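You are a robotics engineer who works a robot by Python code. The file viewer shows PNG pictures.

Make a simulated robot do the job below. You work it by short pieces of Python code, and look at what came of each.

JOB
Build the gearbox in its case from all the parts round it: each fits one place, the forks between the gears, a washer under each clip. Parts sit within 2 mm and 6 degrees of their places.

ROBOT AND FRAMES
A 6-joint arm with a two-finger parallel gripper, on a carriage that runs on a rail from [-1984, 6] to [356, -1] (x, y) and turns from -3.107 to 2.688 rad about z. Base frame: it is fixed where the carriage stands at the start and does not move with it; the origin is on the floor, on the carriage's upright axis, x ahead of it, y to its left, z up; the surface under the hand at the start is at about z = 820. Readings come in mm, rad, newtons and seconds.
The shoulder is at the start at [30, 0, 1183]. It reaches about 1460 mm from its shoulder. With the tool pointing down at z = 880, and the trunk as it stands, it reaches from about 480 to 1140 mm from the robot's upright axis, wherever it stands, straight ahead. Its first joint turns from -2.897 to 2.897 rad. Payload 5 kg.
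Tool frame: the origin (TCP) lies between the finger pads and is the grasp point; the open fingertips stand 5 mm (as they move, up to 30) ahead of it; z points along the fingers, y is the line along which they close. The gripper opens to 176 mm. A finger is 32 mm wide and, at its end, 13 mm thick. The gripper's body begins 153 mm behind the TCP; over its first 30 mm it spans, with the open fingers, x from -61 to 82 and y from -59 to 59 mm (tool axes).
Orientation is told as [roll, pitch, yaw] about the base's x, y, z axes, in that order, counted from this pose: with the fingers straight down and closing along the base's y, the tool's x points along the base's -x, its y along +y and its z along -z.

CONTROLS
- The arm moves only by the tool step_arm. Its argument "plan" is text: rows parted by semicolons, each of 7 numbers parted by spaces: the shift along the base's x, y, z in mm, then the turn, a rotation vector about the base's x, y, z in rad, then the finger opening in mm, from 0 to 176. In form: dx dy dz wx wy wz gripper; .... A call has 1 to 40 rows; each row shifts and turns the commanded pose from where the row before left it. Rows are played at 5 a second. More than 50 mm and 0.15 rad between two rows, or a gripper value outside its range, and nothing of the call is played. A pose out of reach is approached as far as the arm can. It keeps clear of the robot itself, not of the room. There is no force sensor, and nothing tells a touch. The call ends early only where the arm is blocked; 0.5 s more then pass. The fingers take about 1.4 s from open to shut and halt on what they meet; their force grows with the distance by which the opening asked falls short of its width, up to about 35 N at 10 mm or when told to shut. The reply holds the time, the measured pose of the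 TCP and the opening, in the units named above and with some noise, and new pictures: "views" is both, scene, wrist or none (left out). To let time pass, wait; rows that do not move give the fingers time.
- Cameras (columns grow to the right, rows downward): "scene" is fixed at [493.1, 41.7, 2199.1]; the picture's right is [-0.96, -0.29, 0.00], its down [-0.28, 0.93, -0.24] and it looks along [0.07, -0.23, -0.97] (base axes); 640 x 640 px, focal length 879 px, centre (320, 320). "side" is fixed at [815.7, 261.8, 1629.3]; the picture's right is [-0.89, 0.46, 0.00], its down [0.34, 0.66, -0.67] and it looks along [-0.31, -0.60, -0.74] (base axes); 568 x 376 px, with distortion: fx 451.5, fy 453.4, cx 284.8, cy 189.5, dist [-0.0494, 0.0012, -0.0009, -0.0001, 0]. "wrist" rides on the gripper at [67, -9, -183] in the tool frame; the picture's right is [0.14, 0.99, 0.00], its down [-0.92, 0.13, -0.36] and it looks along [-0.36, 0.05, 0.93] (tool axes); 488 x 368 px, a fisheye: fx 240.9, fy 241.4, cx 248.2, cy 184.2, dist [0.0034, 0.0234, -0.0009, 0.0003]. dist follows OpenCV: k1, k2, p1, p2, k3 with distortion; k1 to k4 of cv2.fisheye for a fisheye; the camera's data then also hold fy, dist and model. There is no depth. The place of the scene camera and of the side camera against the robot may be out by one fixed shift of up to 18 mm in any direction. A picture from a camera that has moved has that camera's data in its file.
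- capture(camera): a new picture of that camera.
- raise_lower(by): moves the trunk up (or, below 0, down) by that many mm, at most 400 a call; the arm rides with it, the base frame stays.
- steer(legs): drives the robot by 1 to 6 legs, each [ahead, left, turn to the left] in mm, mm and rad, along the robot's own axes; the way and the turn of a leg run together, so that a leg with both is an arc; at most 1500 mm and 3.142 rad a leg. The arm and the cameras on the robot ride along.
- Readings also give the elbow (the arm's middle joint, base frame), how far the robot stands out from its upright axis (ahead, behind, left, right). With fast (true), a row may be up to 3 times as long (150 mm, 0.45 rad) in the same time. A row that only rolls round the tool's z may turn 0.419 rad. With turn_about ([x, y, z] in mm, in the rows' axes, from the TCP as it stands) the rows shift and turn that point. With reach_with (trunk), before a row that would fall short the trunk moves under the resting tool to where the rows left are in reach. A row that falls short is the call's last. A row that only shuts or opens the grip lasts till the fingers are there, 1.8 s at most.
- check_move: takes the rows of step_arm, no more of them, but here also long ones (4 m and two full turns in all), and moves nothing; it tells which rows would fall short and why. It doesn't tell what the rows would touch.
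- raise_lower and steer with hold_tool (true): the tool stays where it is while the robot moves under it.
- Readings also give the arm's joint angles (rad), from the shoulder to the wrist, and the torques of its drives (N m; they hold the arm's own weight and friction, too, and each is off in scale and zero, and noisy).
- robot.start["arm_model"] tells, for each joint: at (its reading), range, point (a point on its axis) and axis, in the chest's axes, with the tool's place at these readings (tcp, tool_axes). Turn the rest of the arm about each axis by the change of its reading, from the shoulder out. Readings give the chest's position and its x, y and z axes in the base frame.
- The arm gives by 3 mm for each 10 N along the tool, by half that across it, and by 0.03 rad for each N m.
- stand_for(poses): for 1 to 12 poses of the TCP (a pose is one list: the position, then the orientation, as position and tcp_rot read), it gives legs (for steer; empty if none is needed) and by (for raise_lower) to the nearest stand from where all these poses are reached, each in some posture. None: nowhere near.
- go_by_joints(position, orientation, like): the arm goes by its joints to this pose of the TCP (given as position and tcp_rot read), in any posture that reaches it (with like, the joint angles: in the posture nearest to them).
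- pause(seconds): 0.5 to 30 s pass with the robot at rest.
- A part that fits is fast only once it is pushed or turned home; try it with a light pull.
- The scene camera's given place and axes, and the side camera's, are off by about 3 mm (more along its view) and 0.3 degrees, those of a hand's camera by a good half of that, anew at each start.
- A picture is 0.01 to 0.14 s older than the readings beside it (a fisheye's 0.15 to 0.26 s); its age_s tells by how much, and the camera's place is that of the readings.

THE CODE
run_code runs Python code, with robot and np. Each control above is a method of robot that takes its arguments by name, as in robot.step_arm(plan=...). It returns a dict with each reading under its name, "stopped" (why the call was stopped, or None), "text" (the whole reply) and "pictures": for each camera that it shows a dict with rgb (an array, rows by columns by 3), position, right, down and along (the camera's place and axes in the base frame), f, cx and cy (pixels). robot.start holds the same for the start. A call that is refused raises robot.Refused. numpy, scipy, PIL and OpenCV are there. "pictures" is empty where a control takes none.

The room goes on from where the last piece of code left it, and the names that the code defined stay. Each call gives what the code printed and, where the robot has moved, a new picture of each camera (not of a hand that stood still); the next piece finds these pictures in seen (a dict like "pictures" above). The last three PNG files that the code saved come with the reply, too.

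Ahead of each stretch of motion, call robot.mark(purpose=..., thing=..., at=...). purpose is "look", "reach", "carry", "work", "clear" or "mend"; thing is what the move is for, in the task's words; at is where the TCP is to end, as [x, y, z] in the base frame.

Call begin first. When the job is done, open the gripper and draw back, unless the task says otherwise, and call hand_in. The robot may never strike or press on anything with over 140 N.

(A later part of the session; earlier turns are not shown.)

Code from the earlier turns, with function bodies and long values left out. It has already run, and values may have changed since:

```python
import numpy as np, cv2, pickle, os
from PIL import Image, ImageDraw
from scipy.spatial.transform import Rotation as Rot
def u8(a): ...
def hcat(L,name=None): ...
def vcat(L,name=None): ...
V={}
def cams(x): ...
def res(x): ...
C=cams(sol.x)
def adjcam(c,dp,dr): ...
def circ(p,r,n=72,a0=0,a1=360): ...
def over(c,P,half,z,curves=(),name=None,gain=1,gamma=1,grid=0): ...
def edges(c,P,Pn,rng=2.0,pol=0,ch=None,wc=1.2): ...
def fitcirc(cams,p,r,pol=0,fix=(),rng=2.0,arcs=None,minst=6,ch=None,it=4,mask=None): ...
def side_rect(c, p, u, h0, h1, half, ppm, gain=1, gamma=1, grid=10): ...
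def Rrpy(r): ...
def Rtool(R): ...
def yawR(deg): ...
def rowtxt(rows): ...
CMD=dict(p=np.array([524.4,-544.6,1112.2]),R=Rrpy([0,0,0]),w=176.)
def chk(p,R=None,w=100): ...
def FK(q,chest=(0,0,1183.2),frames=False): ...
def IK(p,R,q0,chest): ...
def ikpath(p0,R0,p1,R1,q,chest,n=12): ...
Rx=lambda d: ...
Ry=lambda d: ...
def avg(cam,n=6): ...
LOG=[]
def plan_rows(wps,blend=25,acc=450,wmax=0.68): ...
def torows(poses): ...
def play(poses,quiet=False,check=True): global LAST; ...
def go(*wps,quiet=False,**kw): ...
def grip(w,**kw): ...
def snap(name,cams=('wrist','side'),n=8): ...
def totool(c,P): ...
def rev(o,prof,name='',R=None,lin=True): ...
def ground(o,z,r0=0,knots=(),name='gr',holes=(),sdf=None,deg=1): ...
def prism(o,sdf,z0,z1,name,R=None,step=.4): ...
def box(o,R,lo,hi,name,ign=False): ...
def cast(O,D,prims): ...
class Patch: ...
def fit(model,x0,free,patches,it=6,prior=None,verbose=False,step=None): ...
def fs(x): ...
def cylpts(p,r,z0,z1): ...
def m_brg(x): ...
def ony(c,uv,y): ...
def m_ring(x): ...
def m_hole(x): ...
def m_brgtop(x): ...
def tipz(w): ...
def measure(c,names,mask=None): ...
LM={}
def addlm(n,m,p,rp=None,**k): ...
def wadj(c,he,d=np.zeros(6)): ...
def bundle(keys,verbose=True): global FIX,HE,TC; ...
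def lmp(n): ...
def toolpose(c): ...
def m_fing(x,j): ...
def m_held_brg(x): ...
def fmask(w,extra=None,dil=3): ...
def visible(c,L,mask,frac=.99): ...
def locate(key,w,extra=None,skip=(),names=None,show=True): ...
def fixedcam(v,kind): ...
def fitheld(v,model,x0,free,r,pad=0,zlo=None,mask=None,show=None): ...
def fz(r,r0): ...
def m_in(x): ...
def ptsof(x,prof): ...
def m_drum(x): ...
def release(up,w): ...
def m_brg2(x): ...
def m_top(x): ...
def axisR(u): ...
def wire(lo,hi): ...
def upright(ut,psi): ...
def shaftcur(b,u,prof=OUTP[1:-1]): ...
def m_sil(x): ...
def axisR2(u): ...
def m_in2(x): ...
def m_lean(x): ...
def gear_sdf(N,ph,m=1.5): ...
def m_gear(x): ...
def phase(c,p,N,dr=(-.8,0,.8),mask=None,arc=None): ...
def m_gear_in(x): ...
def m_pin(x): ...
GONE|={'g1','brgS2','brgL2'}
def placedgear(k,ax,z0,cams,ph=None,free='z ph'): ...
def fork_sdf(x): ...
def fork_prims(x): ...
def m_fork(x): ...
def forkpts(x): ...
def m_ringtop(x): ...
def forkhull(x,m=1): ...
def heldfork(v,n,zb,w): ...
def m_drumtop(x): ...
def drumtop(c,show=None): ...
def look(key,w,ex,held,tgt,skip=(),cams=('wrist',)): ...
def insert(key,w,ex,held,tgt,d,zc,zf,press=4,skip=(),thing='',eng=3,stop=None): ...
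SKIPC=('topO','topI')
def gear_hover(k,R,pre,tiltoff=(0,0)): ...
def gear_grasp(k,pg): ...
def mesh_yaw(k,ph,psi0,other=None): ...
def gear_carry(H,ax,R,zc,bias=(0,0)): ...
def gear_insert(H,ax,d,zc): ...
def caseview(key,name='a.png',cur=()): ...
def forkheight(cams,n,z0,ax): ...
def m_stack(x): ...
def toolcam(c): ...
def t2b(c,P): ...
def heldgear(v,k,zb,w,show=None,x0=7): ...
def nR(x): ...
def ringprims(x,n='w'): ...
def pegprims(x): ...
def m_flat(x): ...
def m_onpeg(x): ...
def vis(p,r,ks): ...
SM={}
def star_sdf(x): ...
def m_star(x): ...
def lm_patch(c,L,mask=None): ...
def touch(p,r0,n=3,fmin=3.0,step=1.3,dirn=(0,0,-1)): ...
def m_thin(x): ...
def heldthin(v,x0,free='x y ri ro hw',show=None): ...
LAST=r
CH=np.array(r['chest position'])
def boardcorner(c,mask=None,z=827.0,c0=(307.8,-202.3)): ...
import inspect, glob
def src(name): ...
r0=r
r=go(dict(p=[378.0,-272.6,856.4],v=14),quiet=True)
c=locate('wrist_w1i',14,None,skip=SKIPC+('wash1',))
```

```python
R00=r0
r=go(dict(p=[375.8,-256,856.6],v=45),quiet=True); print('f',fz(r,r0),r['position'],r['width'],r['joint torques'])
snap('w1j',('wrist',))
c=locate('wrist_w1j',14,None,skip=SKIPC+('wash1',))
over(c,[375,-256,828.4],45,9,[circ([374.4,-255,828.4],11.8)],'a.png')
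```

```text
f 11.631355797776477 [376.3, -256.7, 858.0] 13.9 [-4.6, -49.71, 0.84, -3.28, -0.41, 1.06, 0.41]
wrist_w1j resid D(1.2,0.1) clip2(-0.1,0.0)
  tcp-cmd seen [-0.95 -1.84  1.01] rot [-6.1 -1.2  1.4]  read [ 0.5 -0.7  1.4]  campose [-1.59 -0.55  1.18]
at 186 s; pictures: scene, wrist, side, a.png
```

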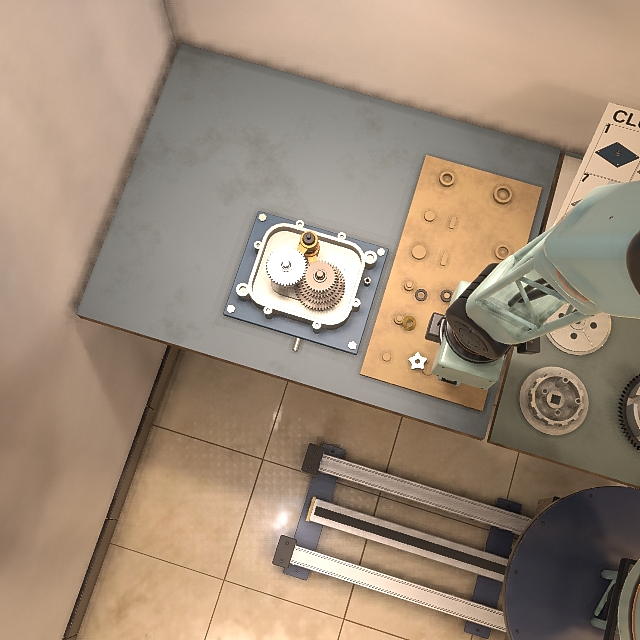

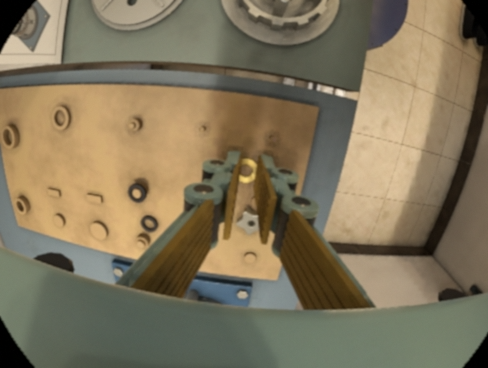

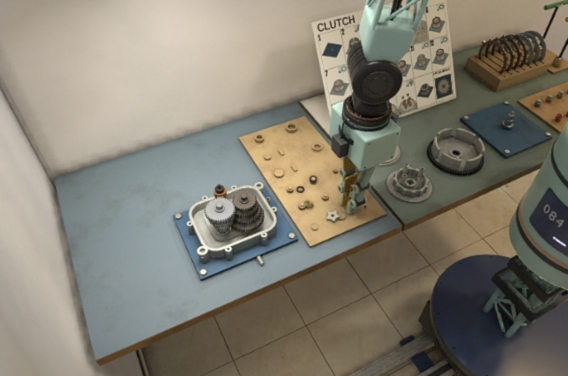

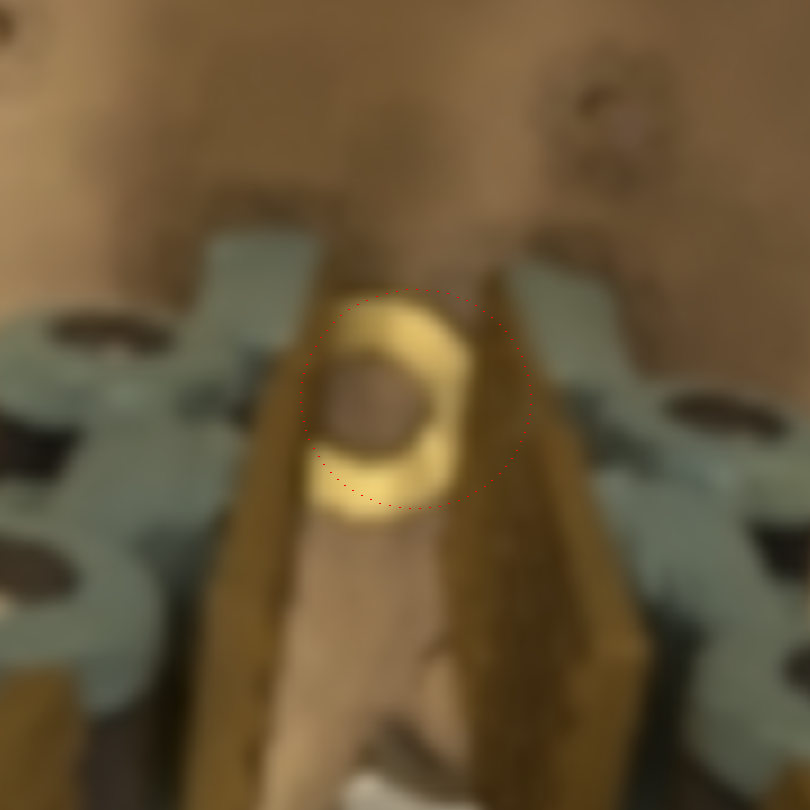

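```python
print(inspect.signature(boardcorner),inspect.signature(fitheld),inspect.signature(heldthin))
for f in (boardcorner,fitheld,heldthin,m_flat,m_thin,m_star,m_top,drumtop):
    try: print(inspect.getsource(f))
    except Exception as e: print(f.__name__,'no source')
def washpos(key,w,x0,z=828.4,show=True):
    c=C[key]; m=fmask(w,None,dil=2); x=dict(SM['wash1'],x=x0[0],y=x0[1],z=z)
    for k in range(2):
        P=Patch(c,circ([x['x'],x['y'],z],13,24),pad=2,mask=m); x=fit(m_flat,x,'x y',[P],it=6)
    tp,Rt=toolpose(c); d=Rt.T@(np.array([x['x'],x['y'],z])-tp)
    print(key,fs(x),'in tool',np.round(d,2),'tcp',np.round(tp,2)); return x,P
x1,P1=washpos('wrist_w1i',14,(376.6,-271.5)); x2,P2=washpos('wrist_w1j',14,(374.6,-259))
vcat([P1.show(8),P2.show(8)],'a.png')
```

```text
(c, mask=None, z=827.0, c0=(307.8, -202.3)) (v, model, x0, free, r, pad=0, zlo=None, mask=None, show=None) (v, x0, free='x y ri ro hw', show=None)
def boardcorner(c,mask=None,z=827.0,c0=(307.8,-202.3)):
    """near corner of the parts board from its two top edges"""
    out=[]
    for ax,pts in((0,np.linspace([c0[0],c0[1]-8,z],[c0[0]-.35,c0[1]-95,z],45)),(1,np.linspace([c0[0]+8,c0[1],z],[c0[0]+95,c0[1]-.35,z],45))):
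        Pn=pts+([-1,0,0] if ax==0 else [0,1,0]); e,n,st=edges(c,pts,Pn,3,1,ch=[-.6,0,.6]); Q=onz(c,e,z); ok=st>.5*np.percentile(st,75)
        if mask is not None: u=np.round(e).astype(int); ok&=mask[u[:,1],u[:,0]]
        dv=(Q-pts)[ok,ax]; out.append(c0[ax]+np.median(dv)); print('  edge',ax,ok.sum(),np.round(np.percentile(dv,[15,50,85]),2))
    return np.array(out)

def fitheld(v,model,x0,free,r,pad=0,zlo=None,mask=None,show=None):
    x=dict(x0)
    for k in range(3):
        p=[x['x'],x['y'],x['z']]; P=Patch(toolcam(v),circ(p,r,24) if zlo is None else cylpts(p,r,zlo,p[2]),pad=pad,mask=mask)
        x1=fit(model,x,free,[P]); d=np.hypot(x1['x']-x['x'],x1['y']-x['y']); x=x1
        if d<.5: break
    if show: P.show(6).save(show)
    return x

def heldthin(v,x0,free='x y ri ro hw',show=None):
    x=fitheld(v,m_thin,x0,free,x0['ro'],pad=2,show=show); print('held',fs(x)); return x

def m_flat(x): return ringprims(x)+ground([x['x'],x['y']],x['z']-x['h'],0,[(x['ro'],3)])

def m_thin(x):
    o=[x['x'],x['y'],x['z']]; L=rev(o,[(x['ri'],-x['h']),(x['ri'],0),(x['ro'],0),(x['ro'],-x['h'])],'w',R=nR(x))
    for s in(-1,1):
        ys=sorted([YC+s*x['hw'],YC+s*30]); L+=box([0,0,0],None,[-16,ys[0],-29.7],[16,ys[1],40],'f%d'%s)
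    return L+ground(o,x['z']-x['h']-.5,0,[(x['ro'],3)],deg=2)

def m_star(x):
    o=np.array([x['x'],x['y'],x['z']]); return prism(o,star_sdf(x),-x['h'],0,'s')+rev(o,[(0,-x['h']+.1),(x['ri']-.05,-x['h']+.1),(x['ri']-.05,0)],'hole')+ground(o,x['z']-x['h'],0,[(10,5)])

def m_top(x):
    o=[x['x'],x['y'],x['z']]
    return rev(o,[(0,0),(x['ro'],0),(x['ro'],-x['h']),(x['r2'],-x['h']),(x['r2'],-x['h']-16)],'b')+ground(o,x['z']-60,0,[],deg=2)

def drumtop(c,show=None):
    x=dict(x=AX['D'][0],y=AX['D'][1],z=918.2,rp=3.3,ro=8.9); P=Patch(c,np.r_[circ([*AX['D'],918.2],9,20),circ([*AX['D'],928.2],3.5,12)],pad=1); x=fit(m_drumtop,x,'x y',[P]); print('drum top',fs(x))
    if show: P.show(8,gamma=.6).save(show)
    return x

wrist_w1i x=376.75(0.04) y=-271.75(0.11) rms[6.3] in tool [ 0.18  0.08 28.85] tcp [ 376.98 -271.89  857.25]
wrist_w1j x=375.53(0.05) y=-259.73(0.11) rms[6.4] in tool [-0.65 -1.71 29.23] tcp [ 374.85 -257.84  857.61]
at 186 s; pictures: a.png
```

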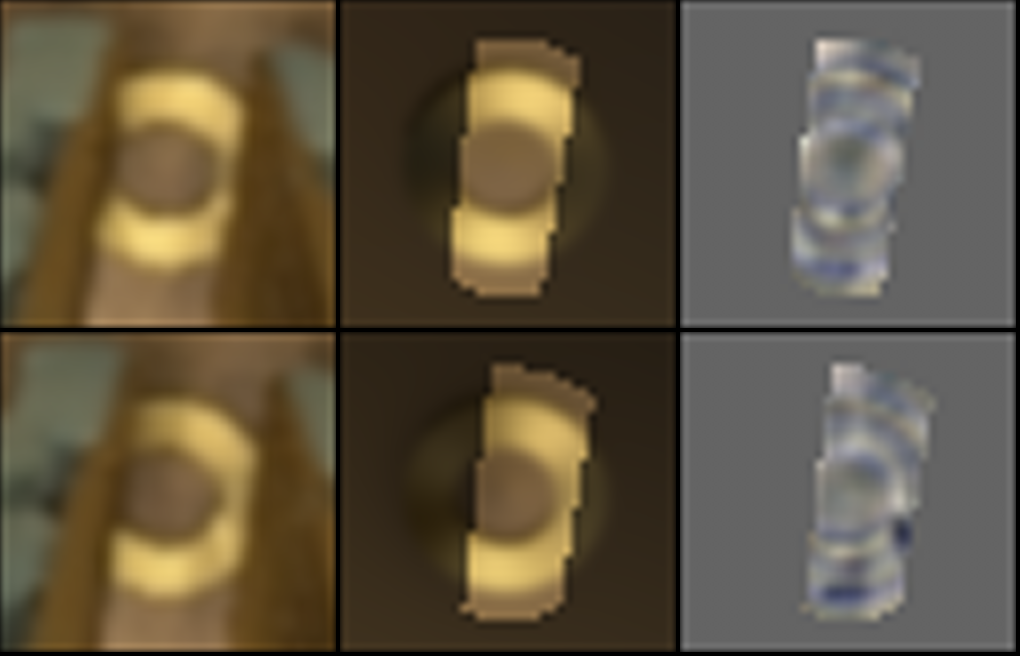

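```python
r=go(dict(p=[370,-222,856.6],v=90),quiet=True); print('f',fz(r,r0),r['position'],r['width'],r['joint torques'])
snap('w1k',('wrist',))
c=locate('wrist_w1k',14,None,skip=SKIPC+('wash1',))
tp,Rt=toolpose(c)
x3,P3=washpos('wrist_w1k',14,(tp[0]+1,tp[1]-3))
over(c,[tp[0],tp[1],828.4],45,9,[circ([x3['x'],x3['y'],828.4],11.8)],'a.png')
```

```text
f 6.828466616256625 [369.2, -221.8, 857.4] 13.8 [-4.5, -52.63, 0.25, -3.11, -0.44, 0.17, 0.32]
wrist_w1k resid clip1(0.7,-0.3) D(0.1,0.1) clip2(-0.4,1.0)
  tcp-cmd seen [-1.37 -2.1   0.31] rot [-5.1 -1.3  1.6]  read [-0.8  0.2  0.8]  campose [-1.99 -0.61  0.39]
wrist_w1k x=369.70(0.22) y=-225.92(0.21) rms[3.3] in tool [-1.03 -1.68 28.53] tcp [ 368.63 -224.1   856.91]
at 187 s; pictures: scene, wrist, side, a.png
```

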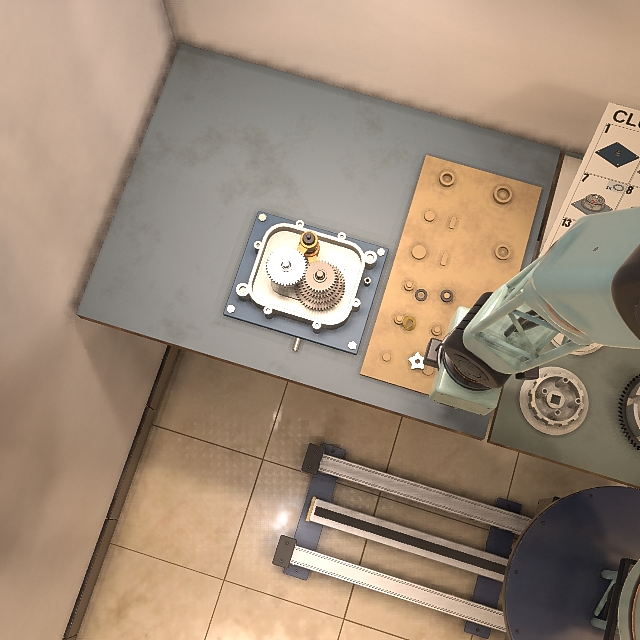

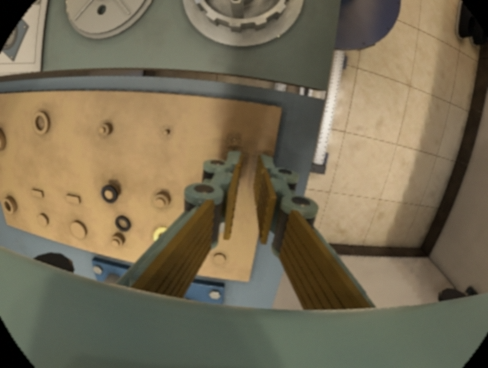

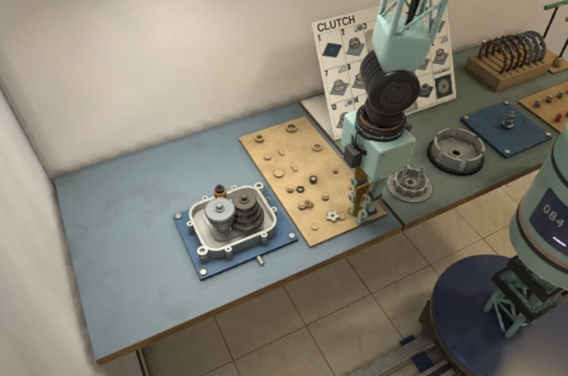

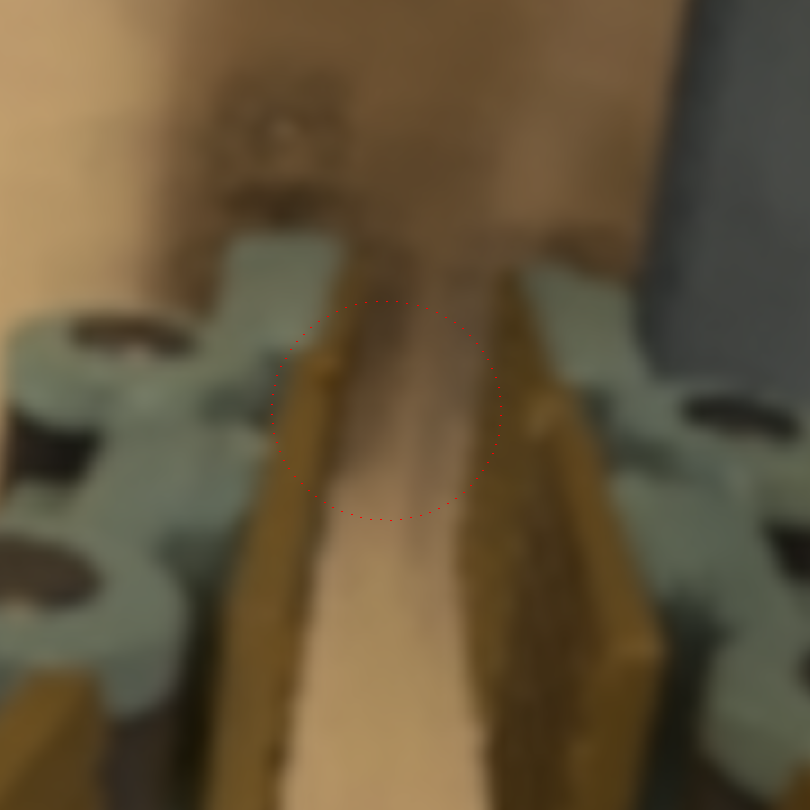

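```python
snap('w1k2',('side','scene'))
Dc=fixedcam(V['side_w1k2'],'side'); Sc=fixedcam(V['scene_w1k2'],'scene')
hcat([over(Dc,[375,-245,828.4],35,8,[circ([375.5,-259.7,828.4],11.8)]),over(Sc,[375,-245,828.4],40,7,[circ([375.5,-259.7,828.4],11.8)])],'a.png')
over(c,[375,-245,828.4],60,7,[circ([375.5,-259.7,828.4],11.8)],'b.png')
```

```text
at 187 s; pictures: a.png, b.png
```

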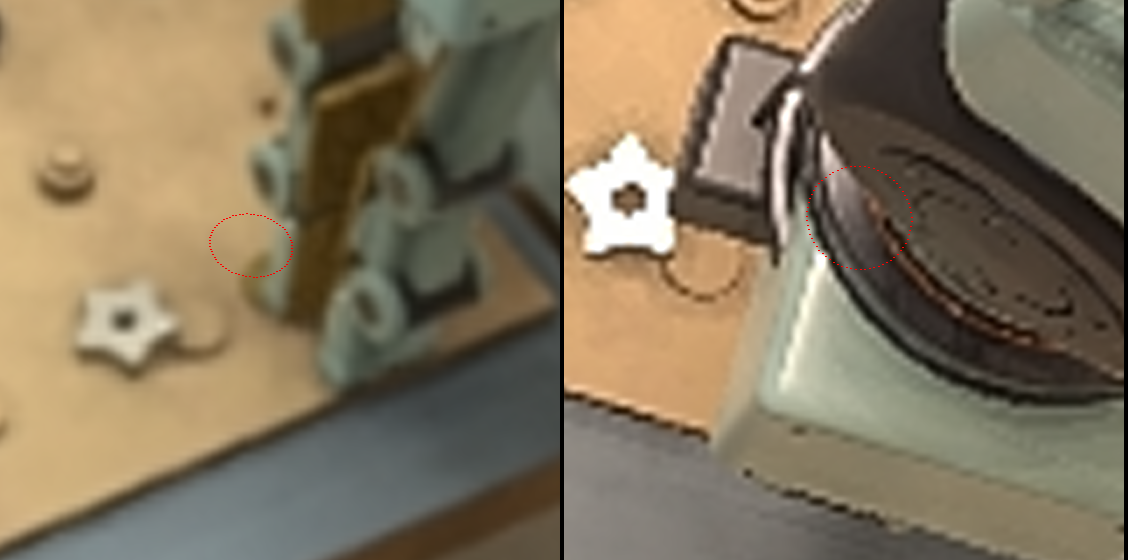

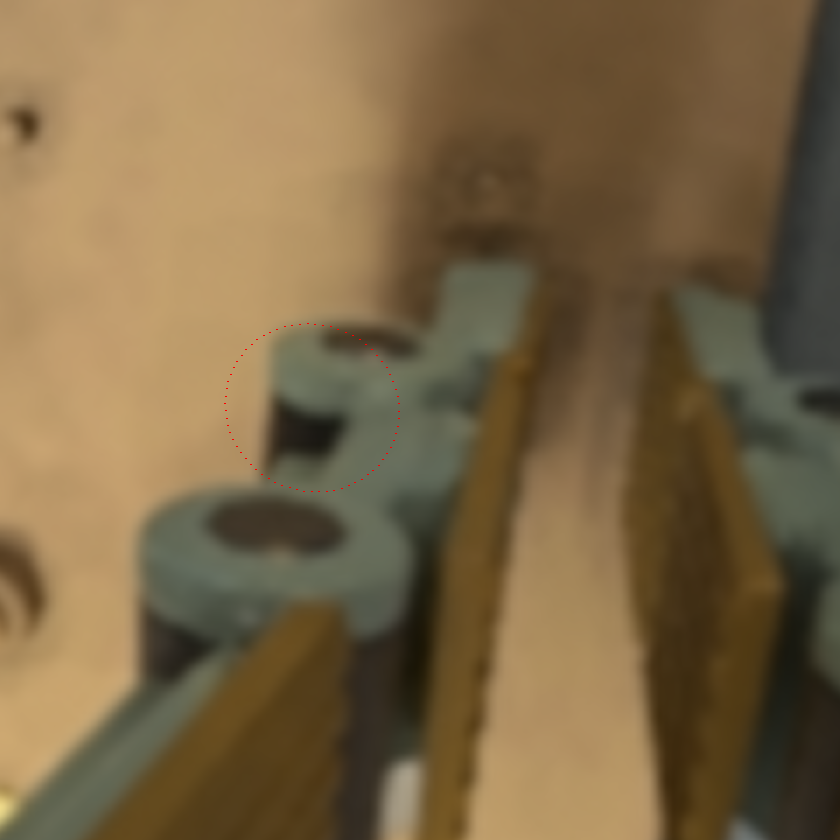

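```python
print(LAST['joint angles'])
q=np.array(LAST['joint angles'])
for yw in (10,45,85,135,-45): print(yw,IK([311,-206,857],yawR(yw),q+np.r_[0,0,0,0,0,0,0],CH))
r=go(dict(p=[370.5,-223,863],v=50,b=4),dict(p=[376,-244,866],R=yawR(10),w=34,v=80),quiet=True)
snap('w1l',('wrist',))
c=locate('wrist_w1l',34,None,skip=SKIPC+('wash1',))
tp,Rt=toolpose(c)
over(c,[tp[0],tp[1],828.4],45,9,[circ([378,-245,828.4],11.8)],'a.png')
```

```text
[0.424, 0.691, 0.0, 2.354, -0.044, 0.093, -0.384]
10 (array([ 0.45,  0.68,  0.  ,  2.48,  0.01, -0.01, -0.63]), 0.0, 0.088)
45 (array([ 0.45,  0.68,  0.  ,  2.48,  0.01, -0.01, -1.24]), 0.0, 0.088)
85 (array([ 0.45,  0.68,  0.  ,  2.48,  0.01, -0.01, -1.94]), 0.0, 0.088)
135 (array([ 0.45,  0.68,  0.  ,  2.48,  0.01, -0.01, -2.81]), 0.0, 0.088)
-45 (array([ 0.45,  0.68,  0.  ,  2.48,  0.01, -0.01,  0.33]), 0.0, 0.088)
wrist_w1l resid clip1(0.7,-0.8) B(-2.0,1.4) D(0.3,0.2) clip2(-0.1,-0.0)
  tcp-cmd seen [-1.98  0.92 -1.2 ] rot [4.4 4.9 1.8]  read [ 0.3  0.8 -0.7]  campose [-1.09  0.45 -0.64]
at 189 s; pictures: scene, wrist, side, a.png
```

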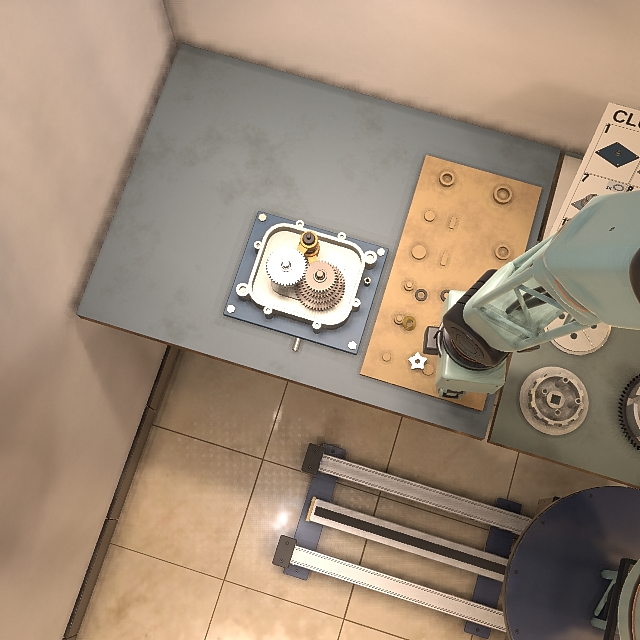

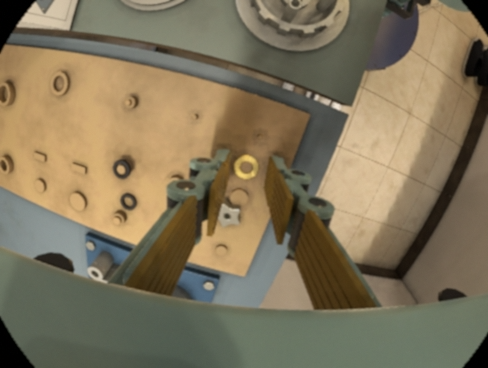

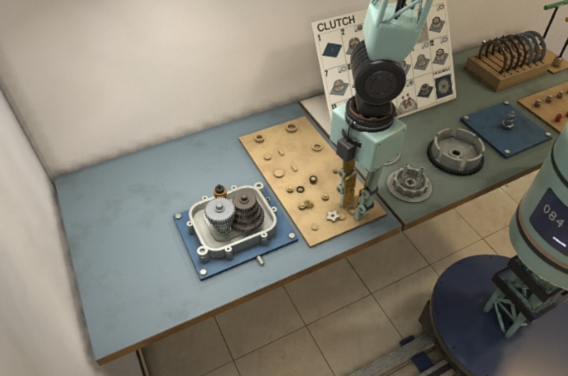

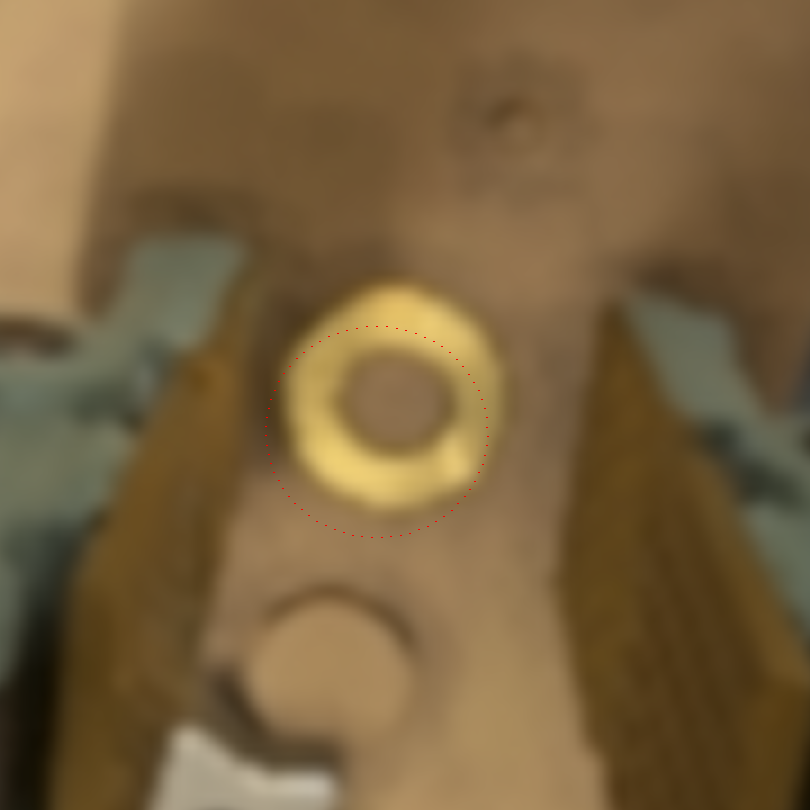

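```python
x4,P4=washpos('wrist_w1l',34,(374.3,-243))
print(boardcorner(c,fmask(34)))
for L in LOG[-32:]:
    r_=L['r']; print(np.round(L['cmd']['p']),np.round(L['cmd']['R'].as_euler('xyz',degrees=True)),r_['joint angles'],np.round(r_['chest position']))
print(LAST['text'])
print(robot.start['text'][:1800])
```

```text
wrist_w1l x=373.82(0.07) y=-244.11(0.09) rms[9.8] in tool [ 0.23 -1.18 36.39] tcp [ 374.02 -243.08  864.8 ]
  edge 0 45 [-1.37 -1.19 -1.  ]
  edge 1 19 [-1.02 -0.9  -0.85]
[ 306.61 -203.2 ]
[ 869. -460.  881.] [ 0.  0. 30.] [0.461, 1.141, 0.0, 0.955, 0.0, 1.047, -0.983] [ -93.    1. 1183.]
[ 872. -459.  852.] [ 0.  0. 30.] [0.456, 1.173, 0.0, 0.948, -0.002, 1.023, -0.979] [ -93.    1. 1183.]
[ 872. -459.  852.] [ 0.  0. 30.] [0.456, 1.173, 0.0, 0.949, -0.002, 1.019, -0.979] [ -93.    1. 1183.]
[ 663. -314.  966.] [ 0.  0. 30.] [0.405, 0.724, 0.0, 1.747, 0.0, 0.674, -0.927] [ -93.    1. 1183.]
[ 663. -315.  955.] [ 0.  0. 30.] [0.408, 0.735, 0.0, 1.754, -0.002, 0.654, -0.93] [ -93.    1. 1183.]
[ 663. -315.  947.] [ 0.  0. 30.] [0.41, 0.744, 0.0, 1.754, 0.0, 0.648, -0.932] [ -93.    1. 1182.]
[ 663. -315.  932.] [ 0.  0. 30.] [0.412, 0.759, 0.0, 1.754, 0.005, 0.632, -0.937] [ -93.    1. 1183.]
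[ 663. -315.  935.] [ 0.  0. 30.] [0.412, 0.759, 0.0, 1.758, 0.007, 0.627, -0.939] [ -93.    1. 1183.]
[ 916. -325.  881.] [ 0. -4. -0.] [0.33, 1.089, 0.0, 1.087, 0.026, 0.904, -0.347] [ -93.    1. 1183.]
[ 920. -324.  852.] [ 0. -4. -0.] [0.326, 1.124, 0.0, 1.068, 0.026, 0.887, -0.344] [ -93.    1. 1183.]
[ 920. -324.  852.] [ 0. -4. -0.] [0.326, 1.124, 0.0, 1.07, 0.026, 0.887, -0.346] [ -93.    1. 1183.]
[ 601. -315.  965.] [-0. -4.  3.] [0.457, 0.644, 0.0, 1.943, 0.072, 0.496, -0.569] [ -93.    1. 1183.]
[ 603. -317.  953.] [-0. -4.  3.] [0.461, 0.667, 0.0, 1.937, 0.077, 0.476, -0.574] [ -93.    1. 1183.]
[ 601. -315.  952.] [-0. -4.  3.] [0.459, 0.663, 0.0, 1.944, 0.075, 0.473, -0.572] [ -93.    1. 1183.]
[ 600. -314.  948.] [-0. -4.  3.] [0.457, 0.668, 0.0, 1.951, 0.077, 0.461, -0.572] [ -93.    1. 1182.]
[ 600. -314.  933.] [-0. -4.  3.] [0.457, 0.684, 0.0, 1.951, 0.075, 0.44, -0.571] [ -93.    1. 1183.]
[ 600. -314.  936.] [-0. -4.  3.] [0.461, 0.684, 0.0, 1.953, 0.091, 0.443, -0.588] [ -93.    1. 1183.]
[ 378. -282.  868.] [-0.  0. -0.] [0.569, 0.667, 0.0, 2.389, 0.0, 0.086, -0.574] [ -93.    1. 1183.]
[ 378. -284.  856.] [-0.  0. -0.] [0.574, 0.688, 0.0, 2.386, 0.002, 0.068, -0.578] [ -93.    1. 1183.]
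[ 378. -284.  856.] [-0.  0. -0.] [0.574, 0.688, 0.0, 2.386, 0.016, 0.072, -0.592] [ -93.    1. 1183.]
[ 379. -279.  862.] [-0.  0. -0.] [0.565, 0.681, 0.0, 2.388, 0.014, 0.075, -0.581] [ -93.    1. 1183.]
[ 377. -275.  857.] [-0.  0. -0.] [0.56, 0.686, 0.0, 2.396, 0.019, 0.061, -0.583] [ -93.    1. 1183.]
[ 377. -275.  857.] [-0.  0. -0.] [0.56, 0.684, 0.0, 2.396, 0.024, 0.063, -0.586] [ -93.    1. 1183.]
[ 377. -275.  871.] [-0.  0. -0.] [0.562, 0.661, 0.0, 2.395, 0.017, 0.087, -0.581] [ -93.    1. 1183.]
[ 377. -273.  855.] [-0.  0. -0.] [0.557, 0.686, 0.0, 2.4, 0.014, 0.056, -0.572] [ -93.    1. 1183.]
[ 377. -273.  855.] [-0.  0. -0.] [0.557, 0.684, 0.0, 2.398, 0.031, 0.059, -0.59] [ -93.    1. 1183.]
[ 377. -273.  871.] [-0.  0. -0.] [0.559, 0.661, 0.0, 2.398, 0.012, 0.082, -0.572] [ -93.    1. 1183.]
[ 378. -273.  862.] [-0.  0. -0.] [0.501, 0.7, 0.0, 2.286, 0.005, 0.157, -0.506] [-153.    2. 1183.]
[ 378. -273.  856.] [-0.  0. -0.] [0.501, 0.705, 0.0, 2.286, 0.007, 0.15, -0.51] [-153.    2. 1183.]
[ 376. -256.  857.] [-0.  0. -0.] [0.476, 0.7, 0.0, 2.309, -0.021, 0.127, -0.457] [-153.    2. 1183.]
[ 370. -222.  857.] [-0.  0. -0.] [0.424, 0.691, 0.0, 2.354, -0.044, 0.093, -0.384] [-153.    1. 1183.]
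[ 376. -244.  866.] [ 0.  0. 10.] [0.457, 0.686, 0.0, 2.316, 0.017, 0.145, -0.651] [-153.    2. 1183.]
time: 188.9
position: [376.3, -243.2, 865.3]
tcp_rot: [0.005, 0.002, 0.175]
width: 33.9
joint angles: [0.457, 0.686, 0.0, 2.316, 0.017, 0.145, -0.651]
joint torques: [-2.7, -54.07, -0.18, -5.57, 0.2, 0.17, 0.07]
elbow: [277.0, -194.3, 1658.6]
joints allow a turn about the tool's z of: [3.665, -2.443]
trunk travel left (down, up): [-150.0, 200.0]
robot x, y, heading: [-149.6, 1.6, -0.003]
stands out: [739.0, 2062.0, 337.0, 310.0]
chest position: [-152.8, 1.5, 1182.9]
chest axes: [[1.0, 0.0001, 0.0], [-0.0001, 1.0, 0.0], [0.0, 0.0, 1.0]]
time: 0.0
position: [524.4, -544.6, 1112.2]
tcp_rot: [-0.001, -0.001, 0.0]
width: 175.9
joint angles: [0.833, 0.511, 0.0, 1.796, 0.0, 0.834, -0.833]
joint torques: [-3.34, -56.86, -1.22, -19.59, 0.14, 0.14, 0.27]
elbow: [270.9, -264.9, 1726.2]
trunk travel left (down, up): [-150.0, 200.0]
robot x, y, heading: [3.0, -2.2, -0.006]
stands out: [596.0, 2214.0, 337.0, 665.0]
chest position: [0.1, 1.1, 1182.0]
chest axes: [[1.0, 0.0, 0.0], [0.0, 1.0, 0.0], [0.0, 0.0, 1.0]]
at 189 s; pictures: none, as the robot has not moved
```

```python
nw=np.array([-0.36,0.09,0.93]); nw/=np.linalg.norm(nw)
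def tiltR(n,yaw):
    ax=np.cross([0,0,1],n); return Rot.from_rotvec(ax/np.linalg.norm(ax)*np.arccos(n[2]))*yawR(yaw)
Rw2=tiltR(nw,-14); pw2=np.array([455,-303.7,832.4])+nw*27
q=np.array(LAST['joint angles'])
for cx,cz in((-153,1183),(-260,1183),(-330,1183),(-400,1183),(-153,1040),(-260,1040)):
    ch=np.array([cx,1.5,cz]); print(cx,cz)
    for nm,p,R in(('corner',[311,-206,857],yawR(85)),('w2',pw2,Rw2),('I',[660,-314,950],yawR(0)),('boss2',[721,-272,900],yawR(0))):
        a,e,m=IK(p,R,q,ch); print('   ',nm,np.round(a,2),e,m)
```

```text
-153 1183
    corner [ 0.45  0.68  0.    2.48  0.01 -0.01 -1.93] 0.0 0.088
    w2 [ 0.55  0.73  0.    2.38 -0.32 -0.36  0.02] 0.0 0.183
    I [ 0.38  0.8   0.    1.61  0.    0.73 -0.38] 0.0 0.953
    boss2 [ 0.31  0.9   0.    1.5   0.    0.74 -0.31] 0.0 1.064
-260 1183
    corner [ 0.37  0.71  0.    2.27 -0.    0.17 -1.85] 0.0 0.3
    w2 [ 0.46  0.77  0.    2.18 -0.42 -0.19  0.21] 0.0 0.387
    I [ 0.34  0.93  0.    1.31  0.    0.91 -0.34] 0.0 1.101
    boss2 [ 0.28  1.04  0.    1.16  0.    0.94 -0.28] 0.0 1.02
-330 1183
    corner [ 0.33  0.74  0.    2.12 -0.    0.28 -1.81] 0.0 0.446
    w2 [ 0.41  0.8   0.    2.03  2.42  0.09 -2.58] 0.0 0.422
    I [ 0.32  1.03  0.    1.06  0.    1.05 -0.32] 0.0 0.958
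    boss2 [ 0.26  1.16  0.    0.86  0.    1.12 -0.26] 0.0 0.825
-400 1183
    corner [ 0.3   0.79  0.    1.97 -0.    0.39 -1.78] 0.0 0.6
    w2 [ 0.37  0.85  0.    1.88  0.91  0.06 -1.02] 0.0 0.686
    I [ 0.3   1.18  0.    0.72  0.    1.25 -0.3 ] 0.0 0.684
    boss2 [ 0.25  1.46  0.    0.16  0.    1.52 -0.25] 1.45 0.13
-153 1040
    corner [ 0.45  0.39  0.    2.43 -0.    0.32 -1.93] 0.0 0.137
    w2 [ 0.55  0.47  0.    2.35 -1.2  -0.12  0.91] 0.0 0.214
    I [ 0.38  0.67  0.    1.53  0.    0.94 -0.38] 0.0 1.034
    boss2 [ 0.31  0.77  0.    1.44  0.    0.93 -0.31] 0.0 1.075
-260 1040
    corner [ 0.37  0.48  0.    2.22  0.    0.44 -1.85] 0.0 0.341
    w2 [ 0.46  0.55  0.    2.15  0.82  0.11 -1.01] 0.0 0.415
    I [ 0.34  0.81  0.    1.22  0.    1.11 -0.34] 0.0 0.9
    boss2 [ 0.28  0.92  0.    1.09  0.    1.13 -0.28] 0.0 0.882
at 189 s; pictures: none, as the robot has not moved
```

```python
r=robot.steer(legs=[[-130,0,0]],hold_tool=True); LAST=r; print(r['text'][:600]); CH=np.array(r['chest position'])
snap('w1m',('wrist',))
c=locate('wrist_w1m',34,None,skip=SKIPC+('wash1','B'))
x4,P4=washpos('wrist_w1m',34,(373.8,-244.1)); print(boardcorner(c,fmask(34)))
tp,Rt=toolpose(c)
over(c,[tp[0],tp[1],828.4],60,7,[circ([x4['x'],x4['y'],828.4],11.8),circ([405,-245,829],10),circ([343,-243,829],4)],'a.png')
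```

```text
time: 191.9
position: [378.1, -242.0, 865.3]
tcp_rot: [0.002, 0.004, 0.18]
width: 33.9
joint angles: [0.372, 0.752, 0.0, 2.049, 0.005, 0.344, -0.553]
joint torques: [-4.36, -61.07, -0.74, -9.79, 0.05, 0.4, -0.34]
elbow: [189.2, -170.5, 1624.9]
trunk travel left (down, up): [-150.0, 200.0]
robot x, y, heading: [-282.7, 1.2, 0.008]
stands out: [868.0, 1933.0, 337.0, 311.0]
chest position: [-281.8, -0.0, 1182.9]
chest axes: [[1.0, 0.0032, 0.0001], [-0.0032, 1.0, 0.0], [-0.0001, 0.0, 1.0]]
wrist_w1m resid clip1(0.5,-0.2) D(-0.2,-0.1) clip2(-0.4,0.6)
  tcp-cmd seen [ 1.42  2.25 -2.48] rot [1.3 3.7 6.3]  read [ 2.1  2.  -0.7]  campose [ 1.17  1.91 -2.51]
wrist_w1m x=373.91(0.07) y=-243.77(0.12) rms[9.6] in tool [ 3.69 -1.42 35.13] tcp [ 377.42 -241.75  863.52]
  edge 0 45 [-0.59 -0.46 -0.36]
  edge 1 20 [-1.   -0.97 -0.79]
[ 307.34 -203.27]
at 192 s; pictures: scene, wrist, side, a.png
```

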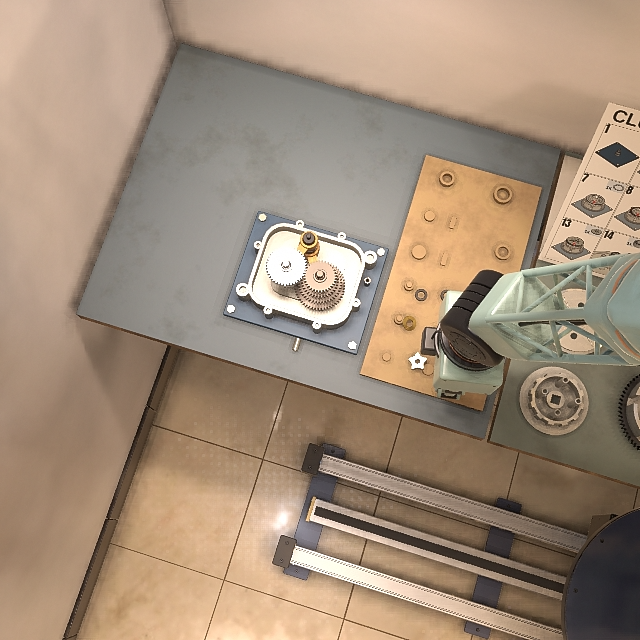

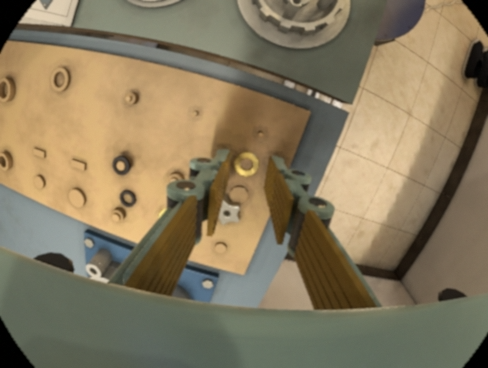

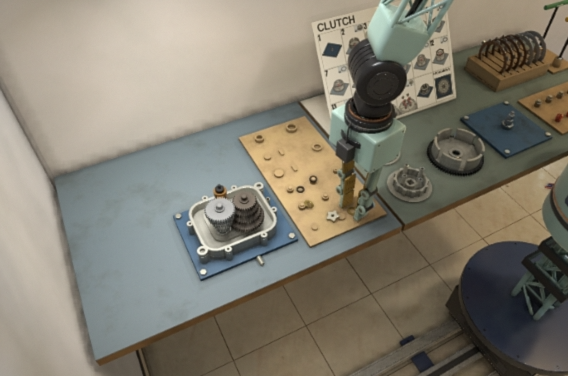

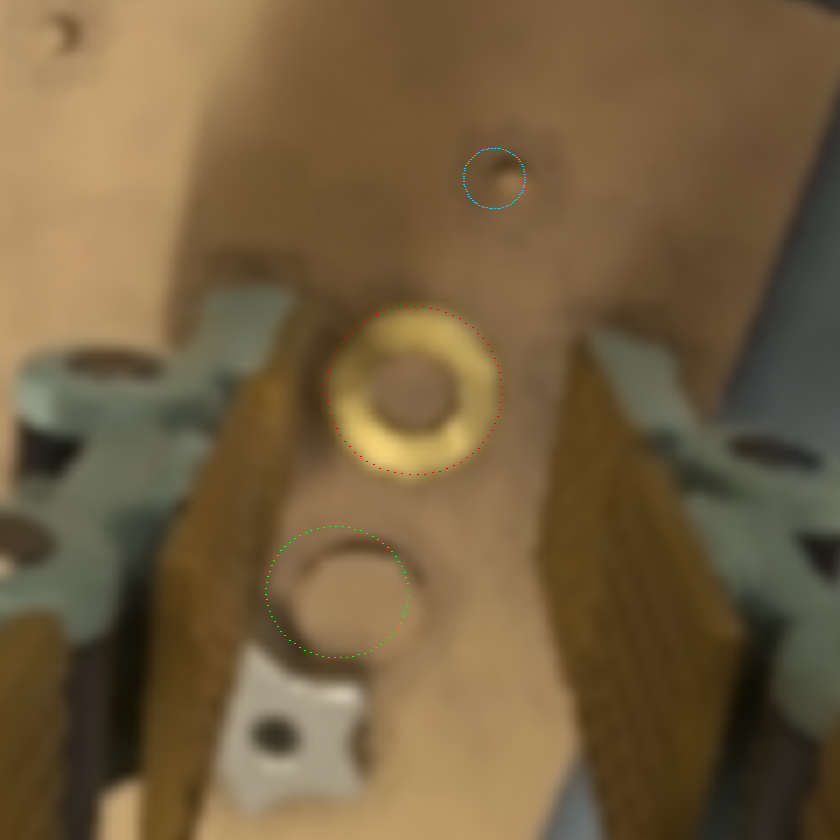

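```python
def bez(P,n=200):
    t=np.linspace(0,1,n)[:,None]; P=np.array(P,float)
    B=(1-t)**3*P[0]+3*t*(1-t)**2*P[1]+3*t*t*(1-t)*P[2]+t**3*P[3]; D=np.gradient(B,axis=0)
    return B,np.degrees(np.unwrap(np.arctan2(D[:,1],D[:,0]))),np.r_[0,np.cumsum(np.linalg.norm(np.diff(B,axis=0),axis=1))]
Bz,Hd,Sz=bez([(373.9,-243.8),(370.1,-222.1),(343,-213.5),(311.2,-206.9)])
def clear(W,hd,pt,rad,w=29):
    a=np.radians(hd); ey=np.array([np.cos(a),np.sin(a)]); ex=np.array([ey[1],-ey[0]]); d=np.array(pt)-(W+ey*2.6); u,v=d@ex,d@ey
    return np.hypot(max(abs(u)-16,0),max(abs(v)-w/2-13,0))-rad
print(Sz[-1],Hd[[0,40,80,120,199]],min(clear(W,h,(342.5,-241.5),2.5) for W,h in zip(Bz,Hd)),min(clear(W,h,(406.5,-242),10) for W,h in zip(Bz,Hd)))
OFF=np.array([1.4,2.2])
def pushpose(s,z):
    W=np.array([np.interp(s,Sz,Bz[:,i]) for i in(0,1)]); h=np.interp(s,Sz,Hd); a=np.radians(h)
    return np.r_[W+2.0*np.array([np.cos(a),np.sin(a)])-OFF,z],yawR(h-90.3)
p0,R0p=pushpose(0,0); p0[:2]-=2.6*np.array([-.174,.985])
r0=go(dict(p=[p0[0],p0[1],863],R=R0p,w=29,v=30),quiet=True)
r=go(dict(p=[p0[0],p0[1],857.8],v=14),quiet=True); print('f',fz(r,r0),r['position'],r['width'])
if 2<fz(r,r0)<9:
    r=play([pushpose(s,857.8)+(29.,) for s in(1,7,14,20)]); print('f',fz(r,r0))
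snap('w1n',('wrist',))
c=locate('wrist_w1n',29,None,skip=SKIPC+('wash1','B'))
tp,Rt=toolpose(c)
over(c,[tp[0],tp[1],828.4],45,9,[circ([tp[0],tp[1],828.4],11.8)],'a.png')
```

```text
77.01594643102153 [100.26 126.33 146.43 158.43 168.25] 5.72370847652487 -0.05701650765106869
f 1.3052650966168808 [374.2, -244.9, 856.6] 28.9
wrist_w1n resid clip1(0.8,-0.7) D(0.3,-0.2) clip2(-0.2,0.2)
  tcp-cmd seen [ 0.81  2.68 -1.24] rot [2.1 4.4 6.1]  read [ 1.6   1.69 -1.2 ]  campose [ 2.    2.08 -0.68]
at 194 s; pictures: scene, wrist, side, a.png
```

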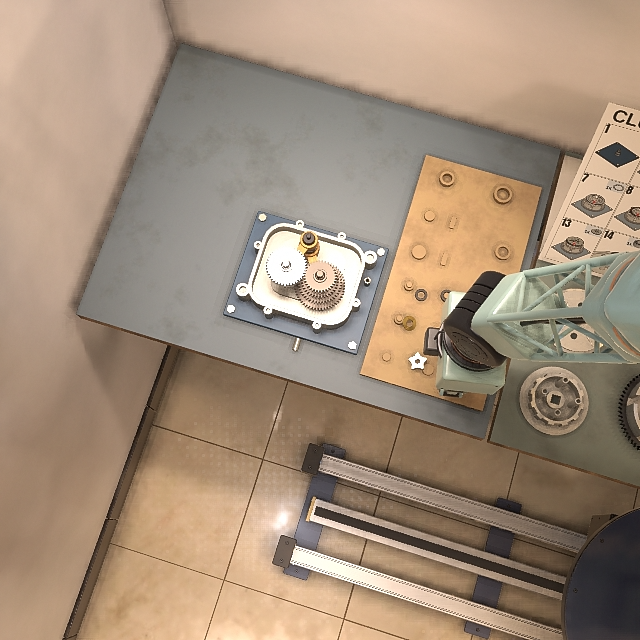

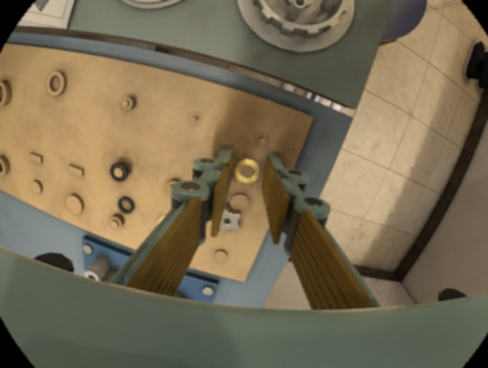

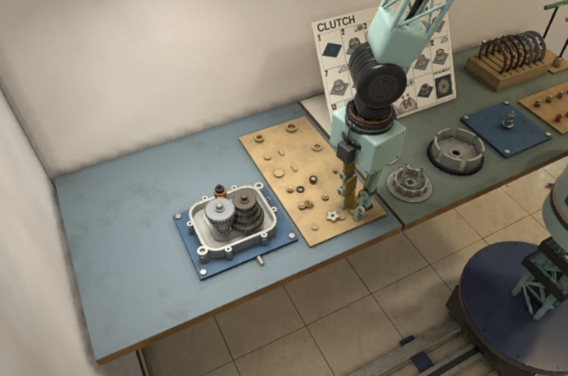

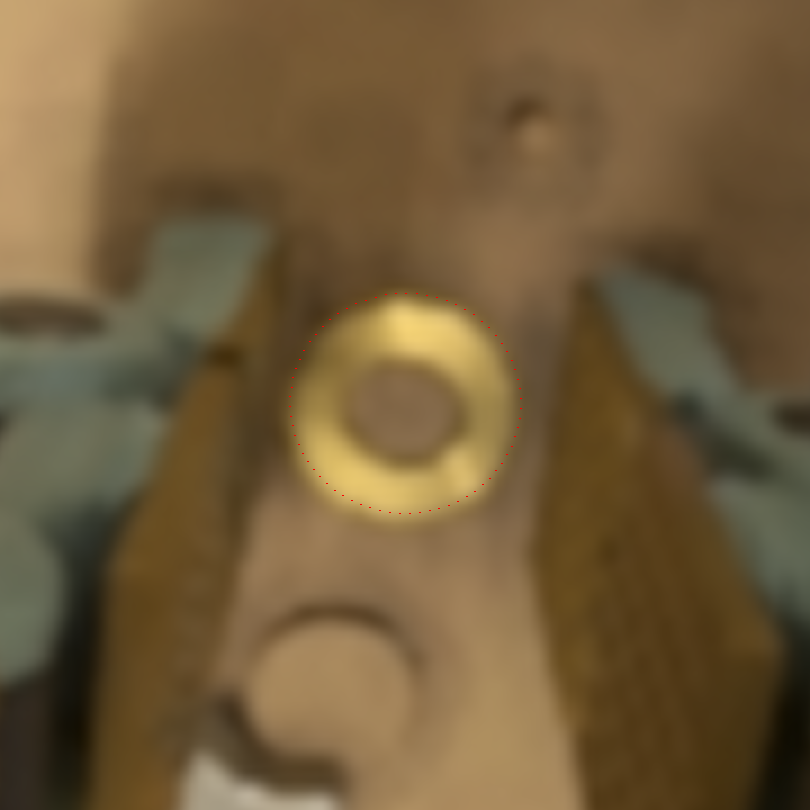

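```python
best=[]
for a in(14,18,22,26,30,34,38):
  for b in(15,25,35,45):
    for he in(160,166,172,178):
      for lat in(0,-1.5,-3):
        B,H,S=bez([(373.9,-243.8),np.array([373.9,-243.8])+a*np.array([-.174,.985]),np.array([311.2,-206.9])-b*np.array([np.cos(np.radians(he)),np.sin(np.radians(he))]),(311.2,-206.9)],60)
        sh=lambda h:lat*np.array([np.sin(np.radians(h)),-np.cos(np.radians(h))])
        m=min(min(clear(W+sh(h),h,(342.5,-241.5),2.5),clear(W+sh(h),h,(406.5,-242),10)) for W,h in zip(B,H))
        best.append((round(m,1),a,b,he,lat,round(B[:,1].max(),1),round(np.abs(np.gradient(H,S)).max(),1)))
print(sorted(best)[::-1][:14])
```

```text
[(np.float64(5.8), 38, 45, 178, -3, np.float64(-206.9), np.float64(2.7)), (np.float64(5.4), 38, 45, 172, -3, np.float64(-206.9), np.float64(2.9)), (np.float64(5.3), 34, 45, 178, -3, np.float64(-206.9), np.float64(2.4)), (np.float64(5.2), 38, 35, 178, -3, np.float64(-206.9), np.float64(2.1)), (np.float64(4.9), 38, 45, 166, -3, np.float64(-206.9), np.float64(3.2)), (np.float64(4.9), 38, 35, 172, -3, np.float64(-206.9), np.float64(2.2)), (np.float64(4.9), 30, 45, 178, -3, np.float64(-206.9), np.float64(2.2)), (np.float64(4.8), 34, 45, 172, -3, np.float64(-206.9), np.float64(2.6)), (np.float64(4.7), 34, 35, 178, -3, np.float64(-206.9), np.float64(1.9)), (np.float64(4.6), 38, 25, 178, -3, np.float64(-206.9), np.float64(1.7)), (np.float64(4.5), 38, 45, 178, -1.5, np.float64(-206.9), np.float64(2.7)), (np.float64(4.5), 38, 35, 166, -3, np.float64(-206.9), np.float64(2.4)), (np.float64(4.4), 38, 25, 172, -3, np.float64(-206.9), np.float64(1.8)), (np.float64(4.4), 34, 35, 172, -3, np.float64(-206.9), np.float64(2.0))]
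at 194 s; pictures: none, as the robot has not moved
```

```python
Bz,Hd,Sz=bez([(373.9,-243.8),np.array([373.9,-243.8])+36*np.array([-.174,.985]),np.array([311.2,-206.9])-38*np.array([np.cos(np.radians(171)),np.sin(np.radians(171))]),(311.2,-206.9)])
OFF=np.array([1.0,2.4])
def pushpose(s,z,lat=-3):
    W=np.array([np.interp(s,Sz,Bz[:,i]) for i in(0,1)]); h=np.interp(s,Sz,Hd); a=np.radians(h)
    return np.r_[W+2.0*np.array([np.cos(a),np.sin(a)])+lat*np.array([np.sin(a),-np.cos(a)])-OFF,z],yawR(h-90.3)
print(Sz[-1])
r=play([pushpose(-0,856.8,-2.5)[0:2]+(29.,)][:0]+[(CMD['p']+[-2.2,-.3,-1.0],CMD['R'],29.)]+[pushpose(s,856.8)+(29.,) for s in(2,9,16,21)]); print('f',fz(r,r0))
snap('w1o',('wrist',))
c=locate('wrist_w1o',29,None,skip=SKIPC+('wash1','B'))
tp,Rt=toolpose(c)
x5,P5=washpos('wrist_w1o',29,tp[:2]+[3,-1])
print([np.interp(21,Sz,Bz[:,i]) for i in(0,1)])
over(c,[tp[0],tp[1],828.4],45,9,[circ([x5['x'],x5['y'],828.4],11.8)],'a.png')
```

```text
81.08465670137298
Traceback (most recent call last):
  File "code107", line 7, in <module>
    r=play([pushpose(-0,856.8,-2.5)[0:2]+(29.,)][:0]+[(CMD['p']+[-2.2,-.3,-1.0],CMD['R'],29.)]+[pushpose(s,856.8)+(29.,) for s in(2,9,16,21)]); print('f',fz(r,r0))
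Refused: row 5 steps farther than a row can; nothing moved
at 194 s; pictures: scene, wrist, side
```

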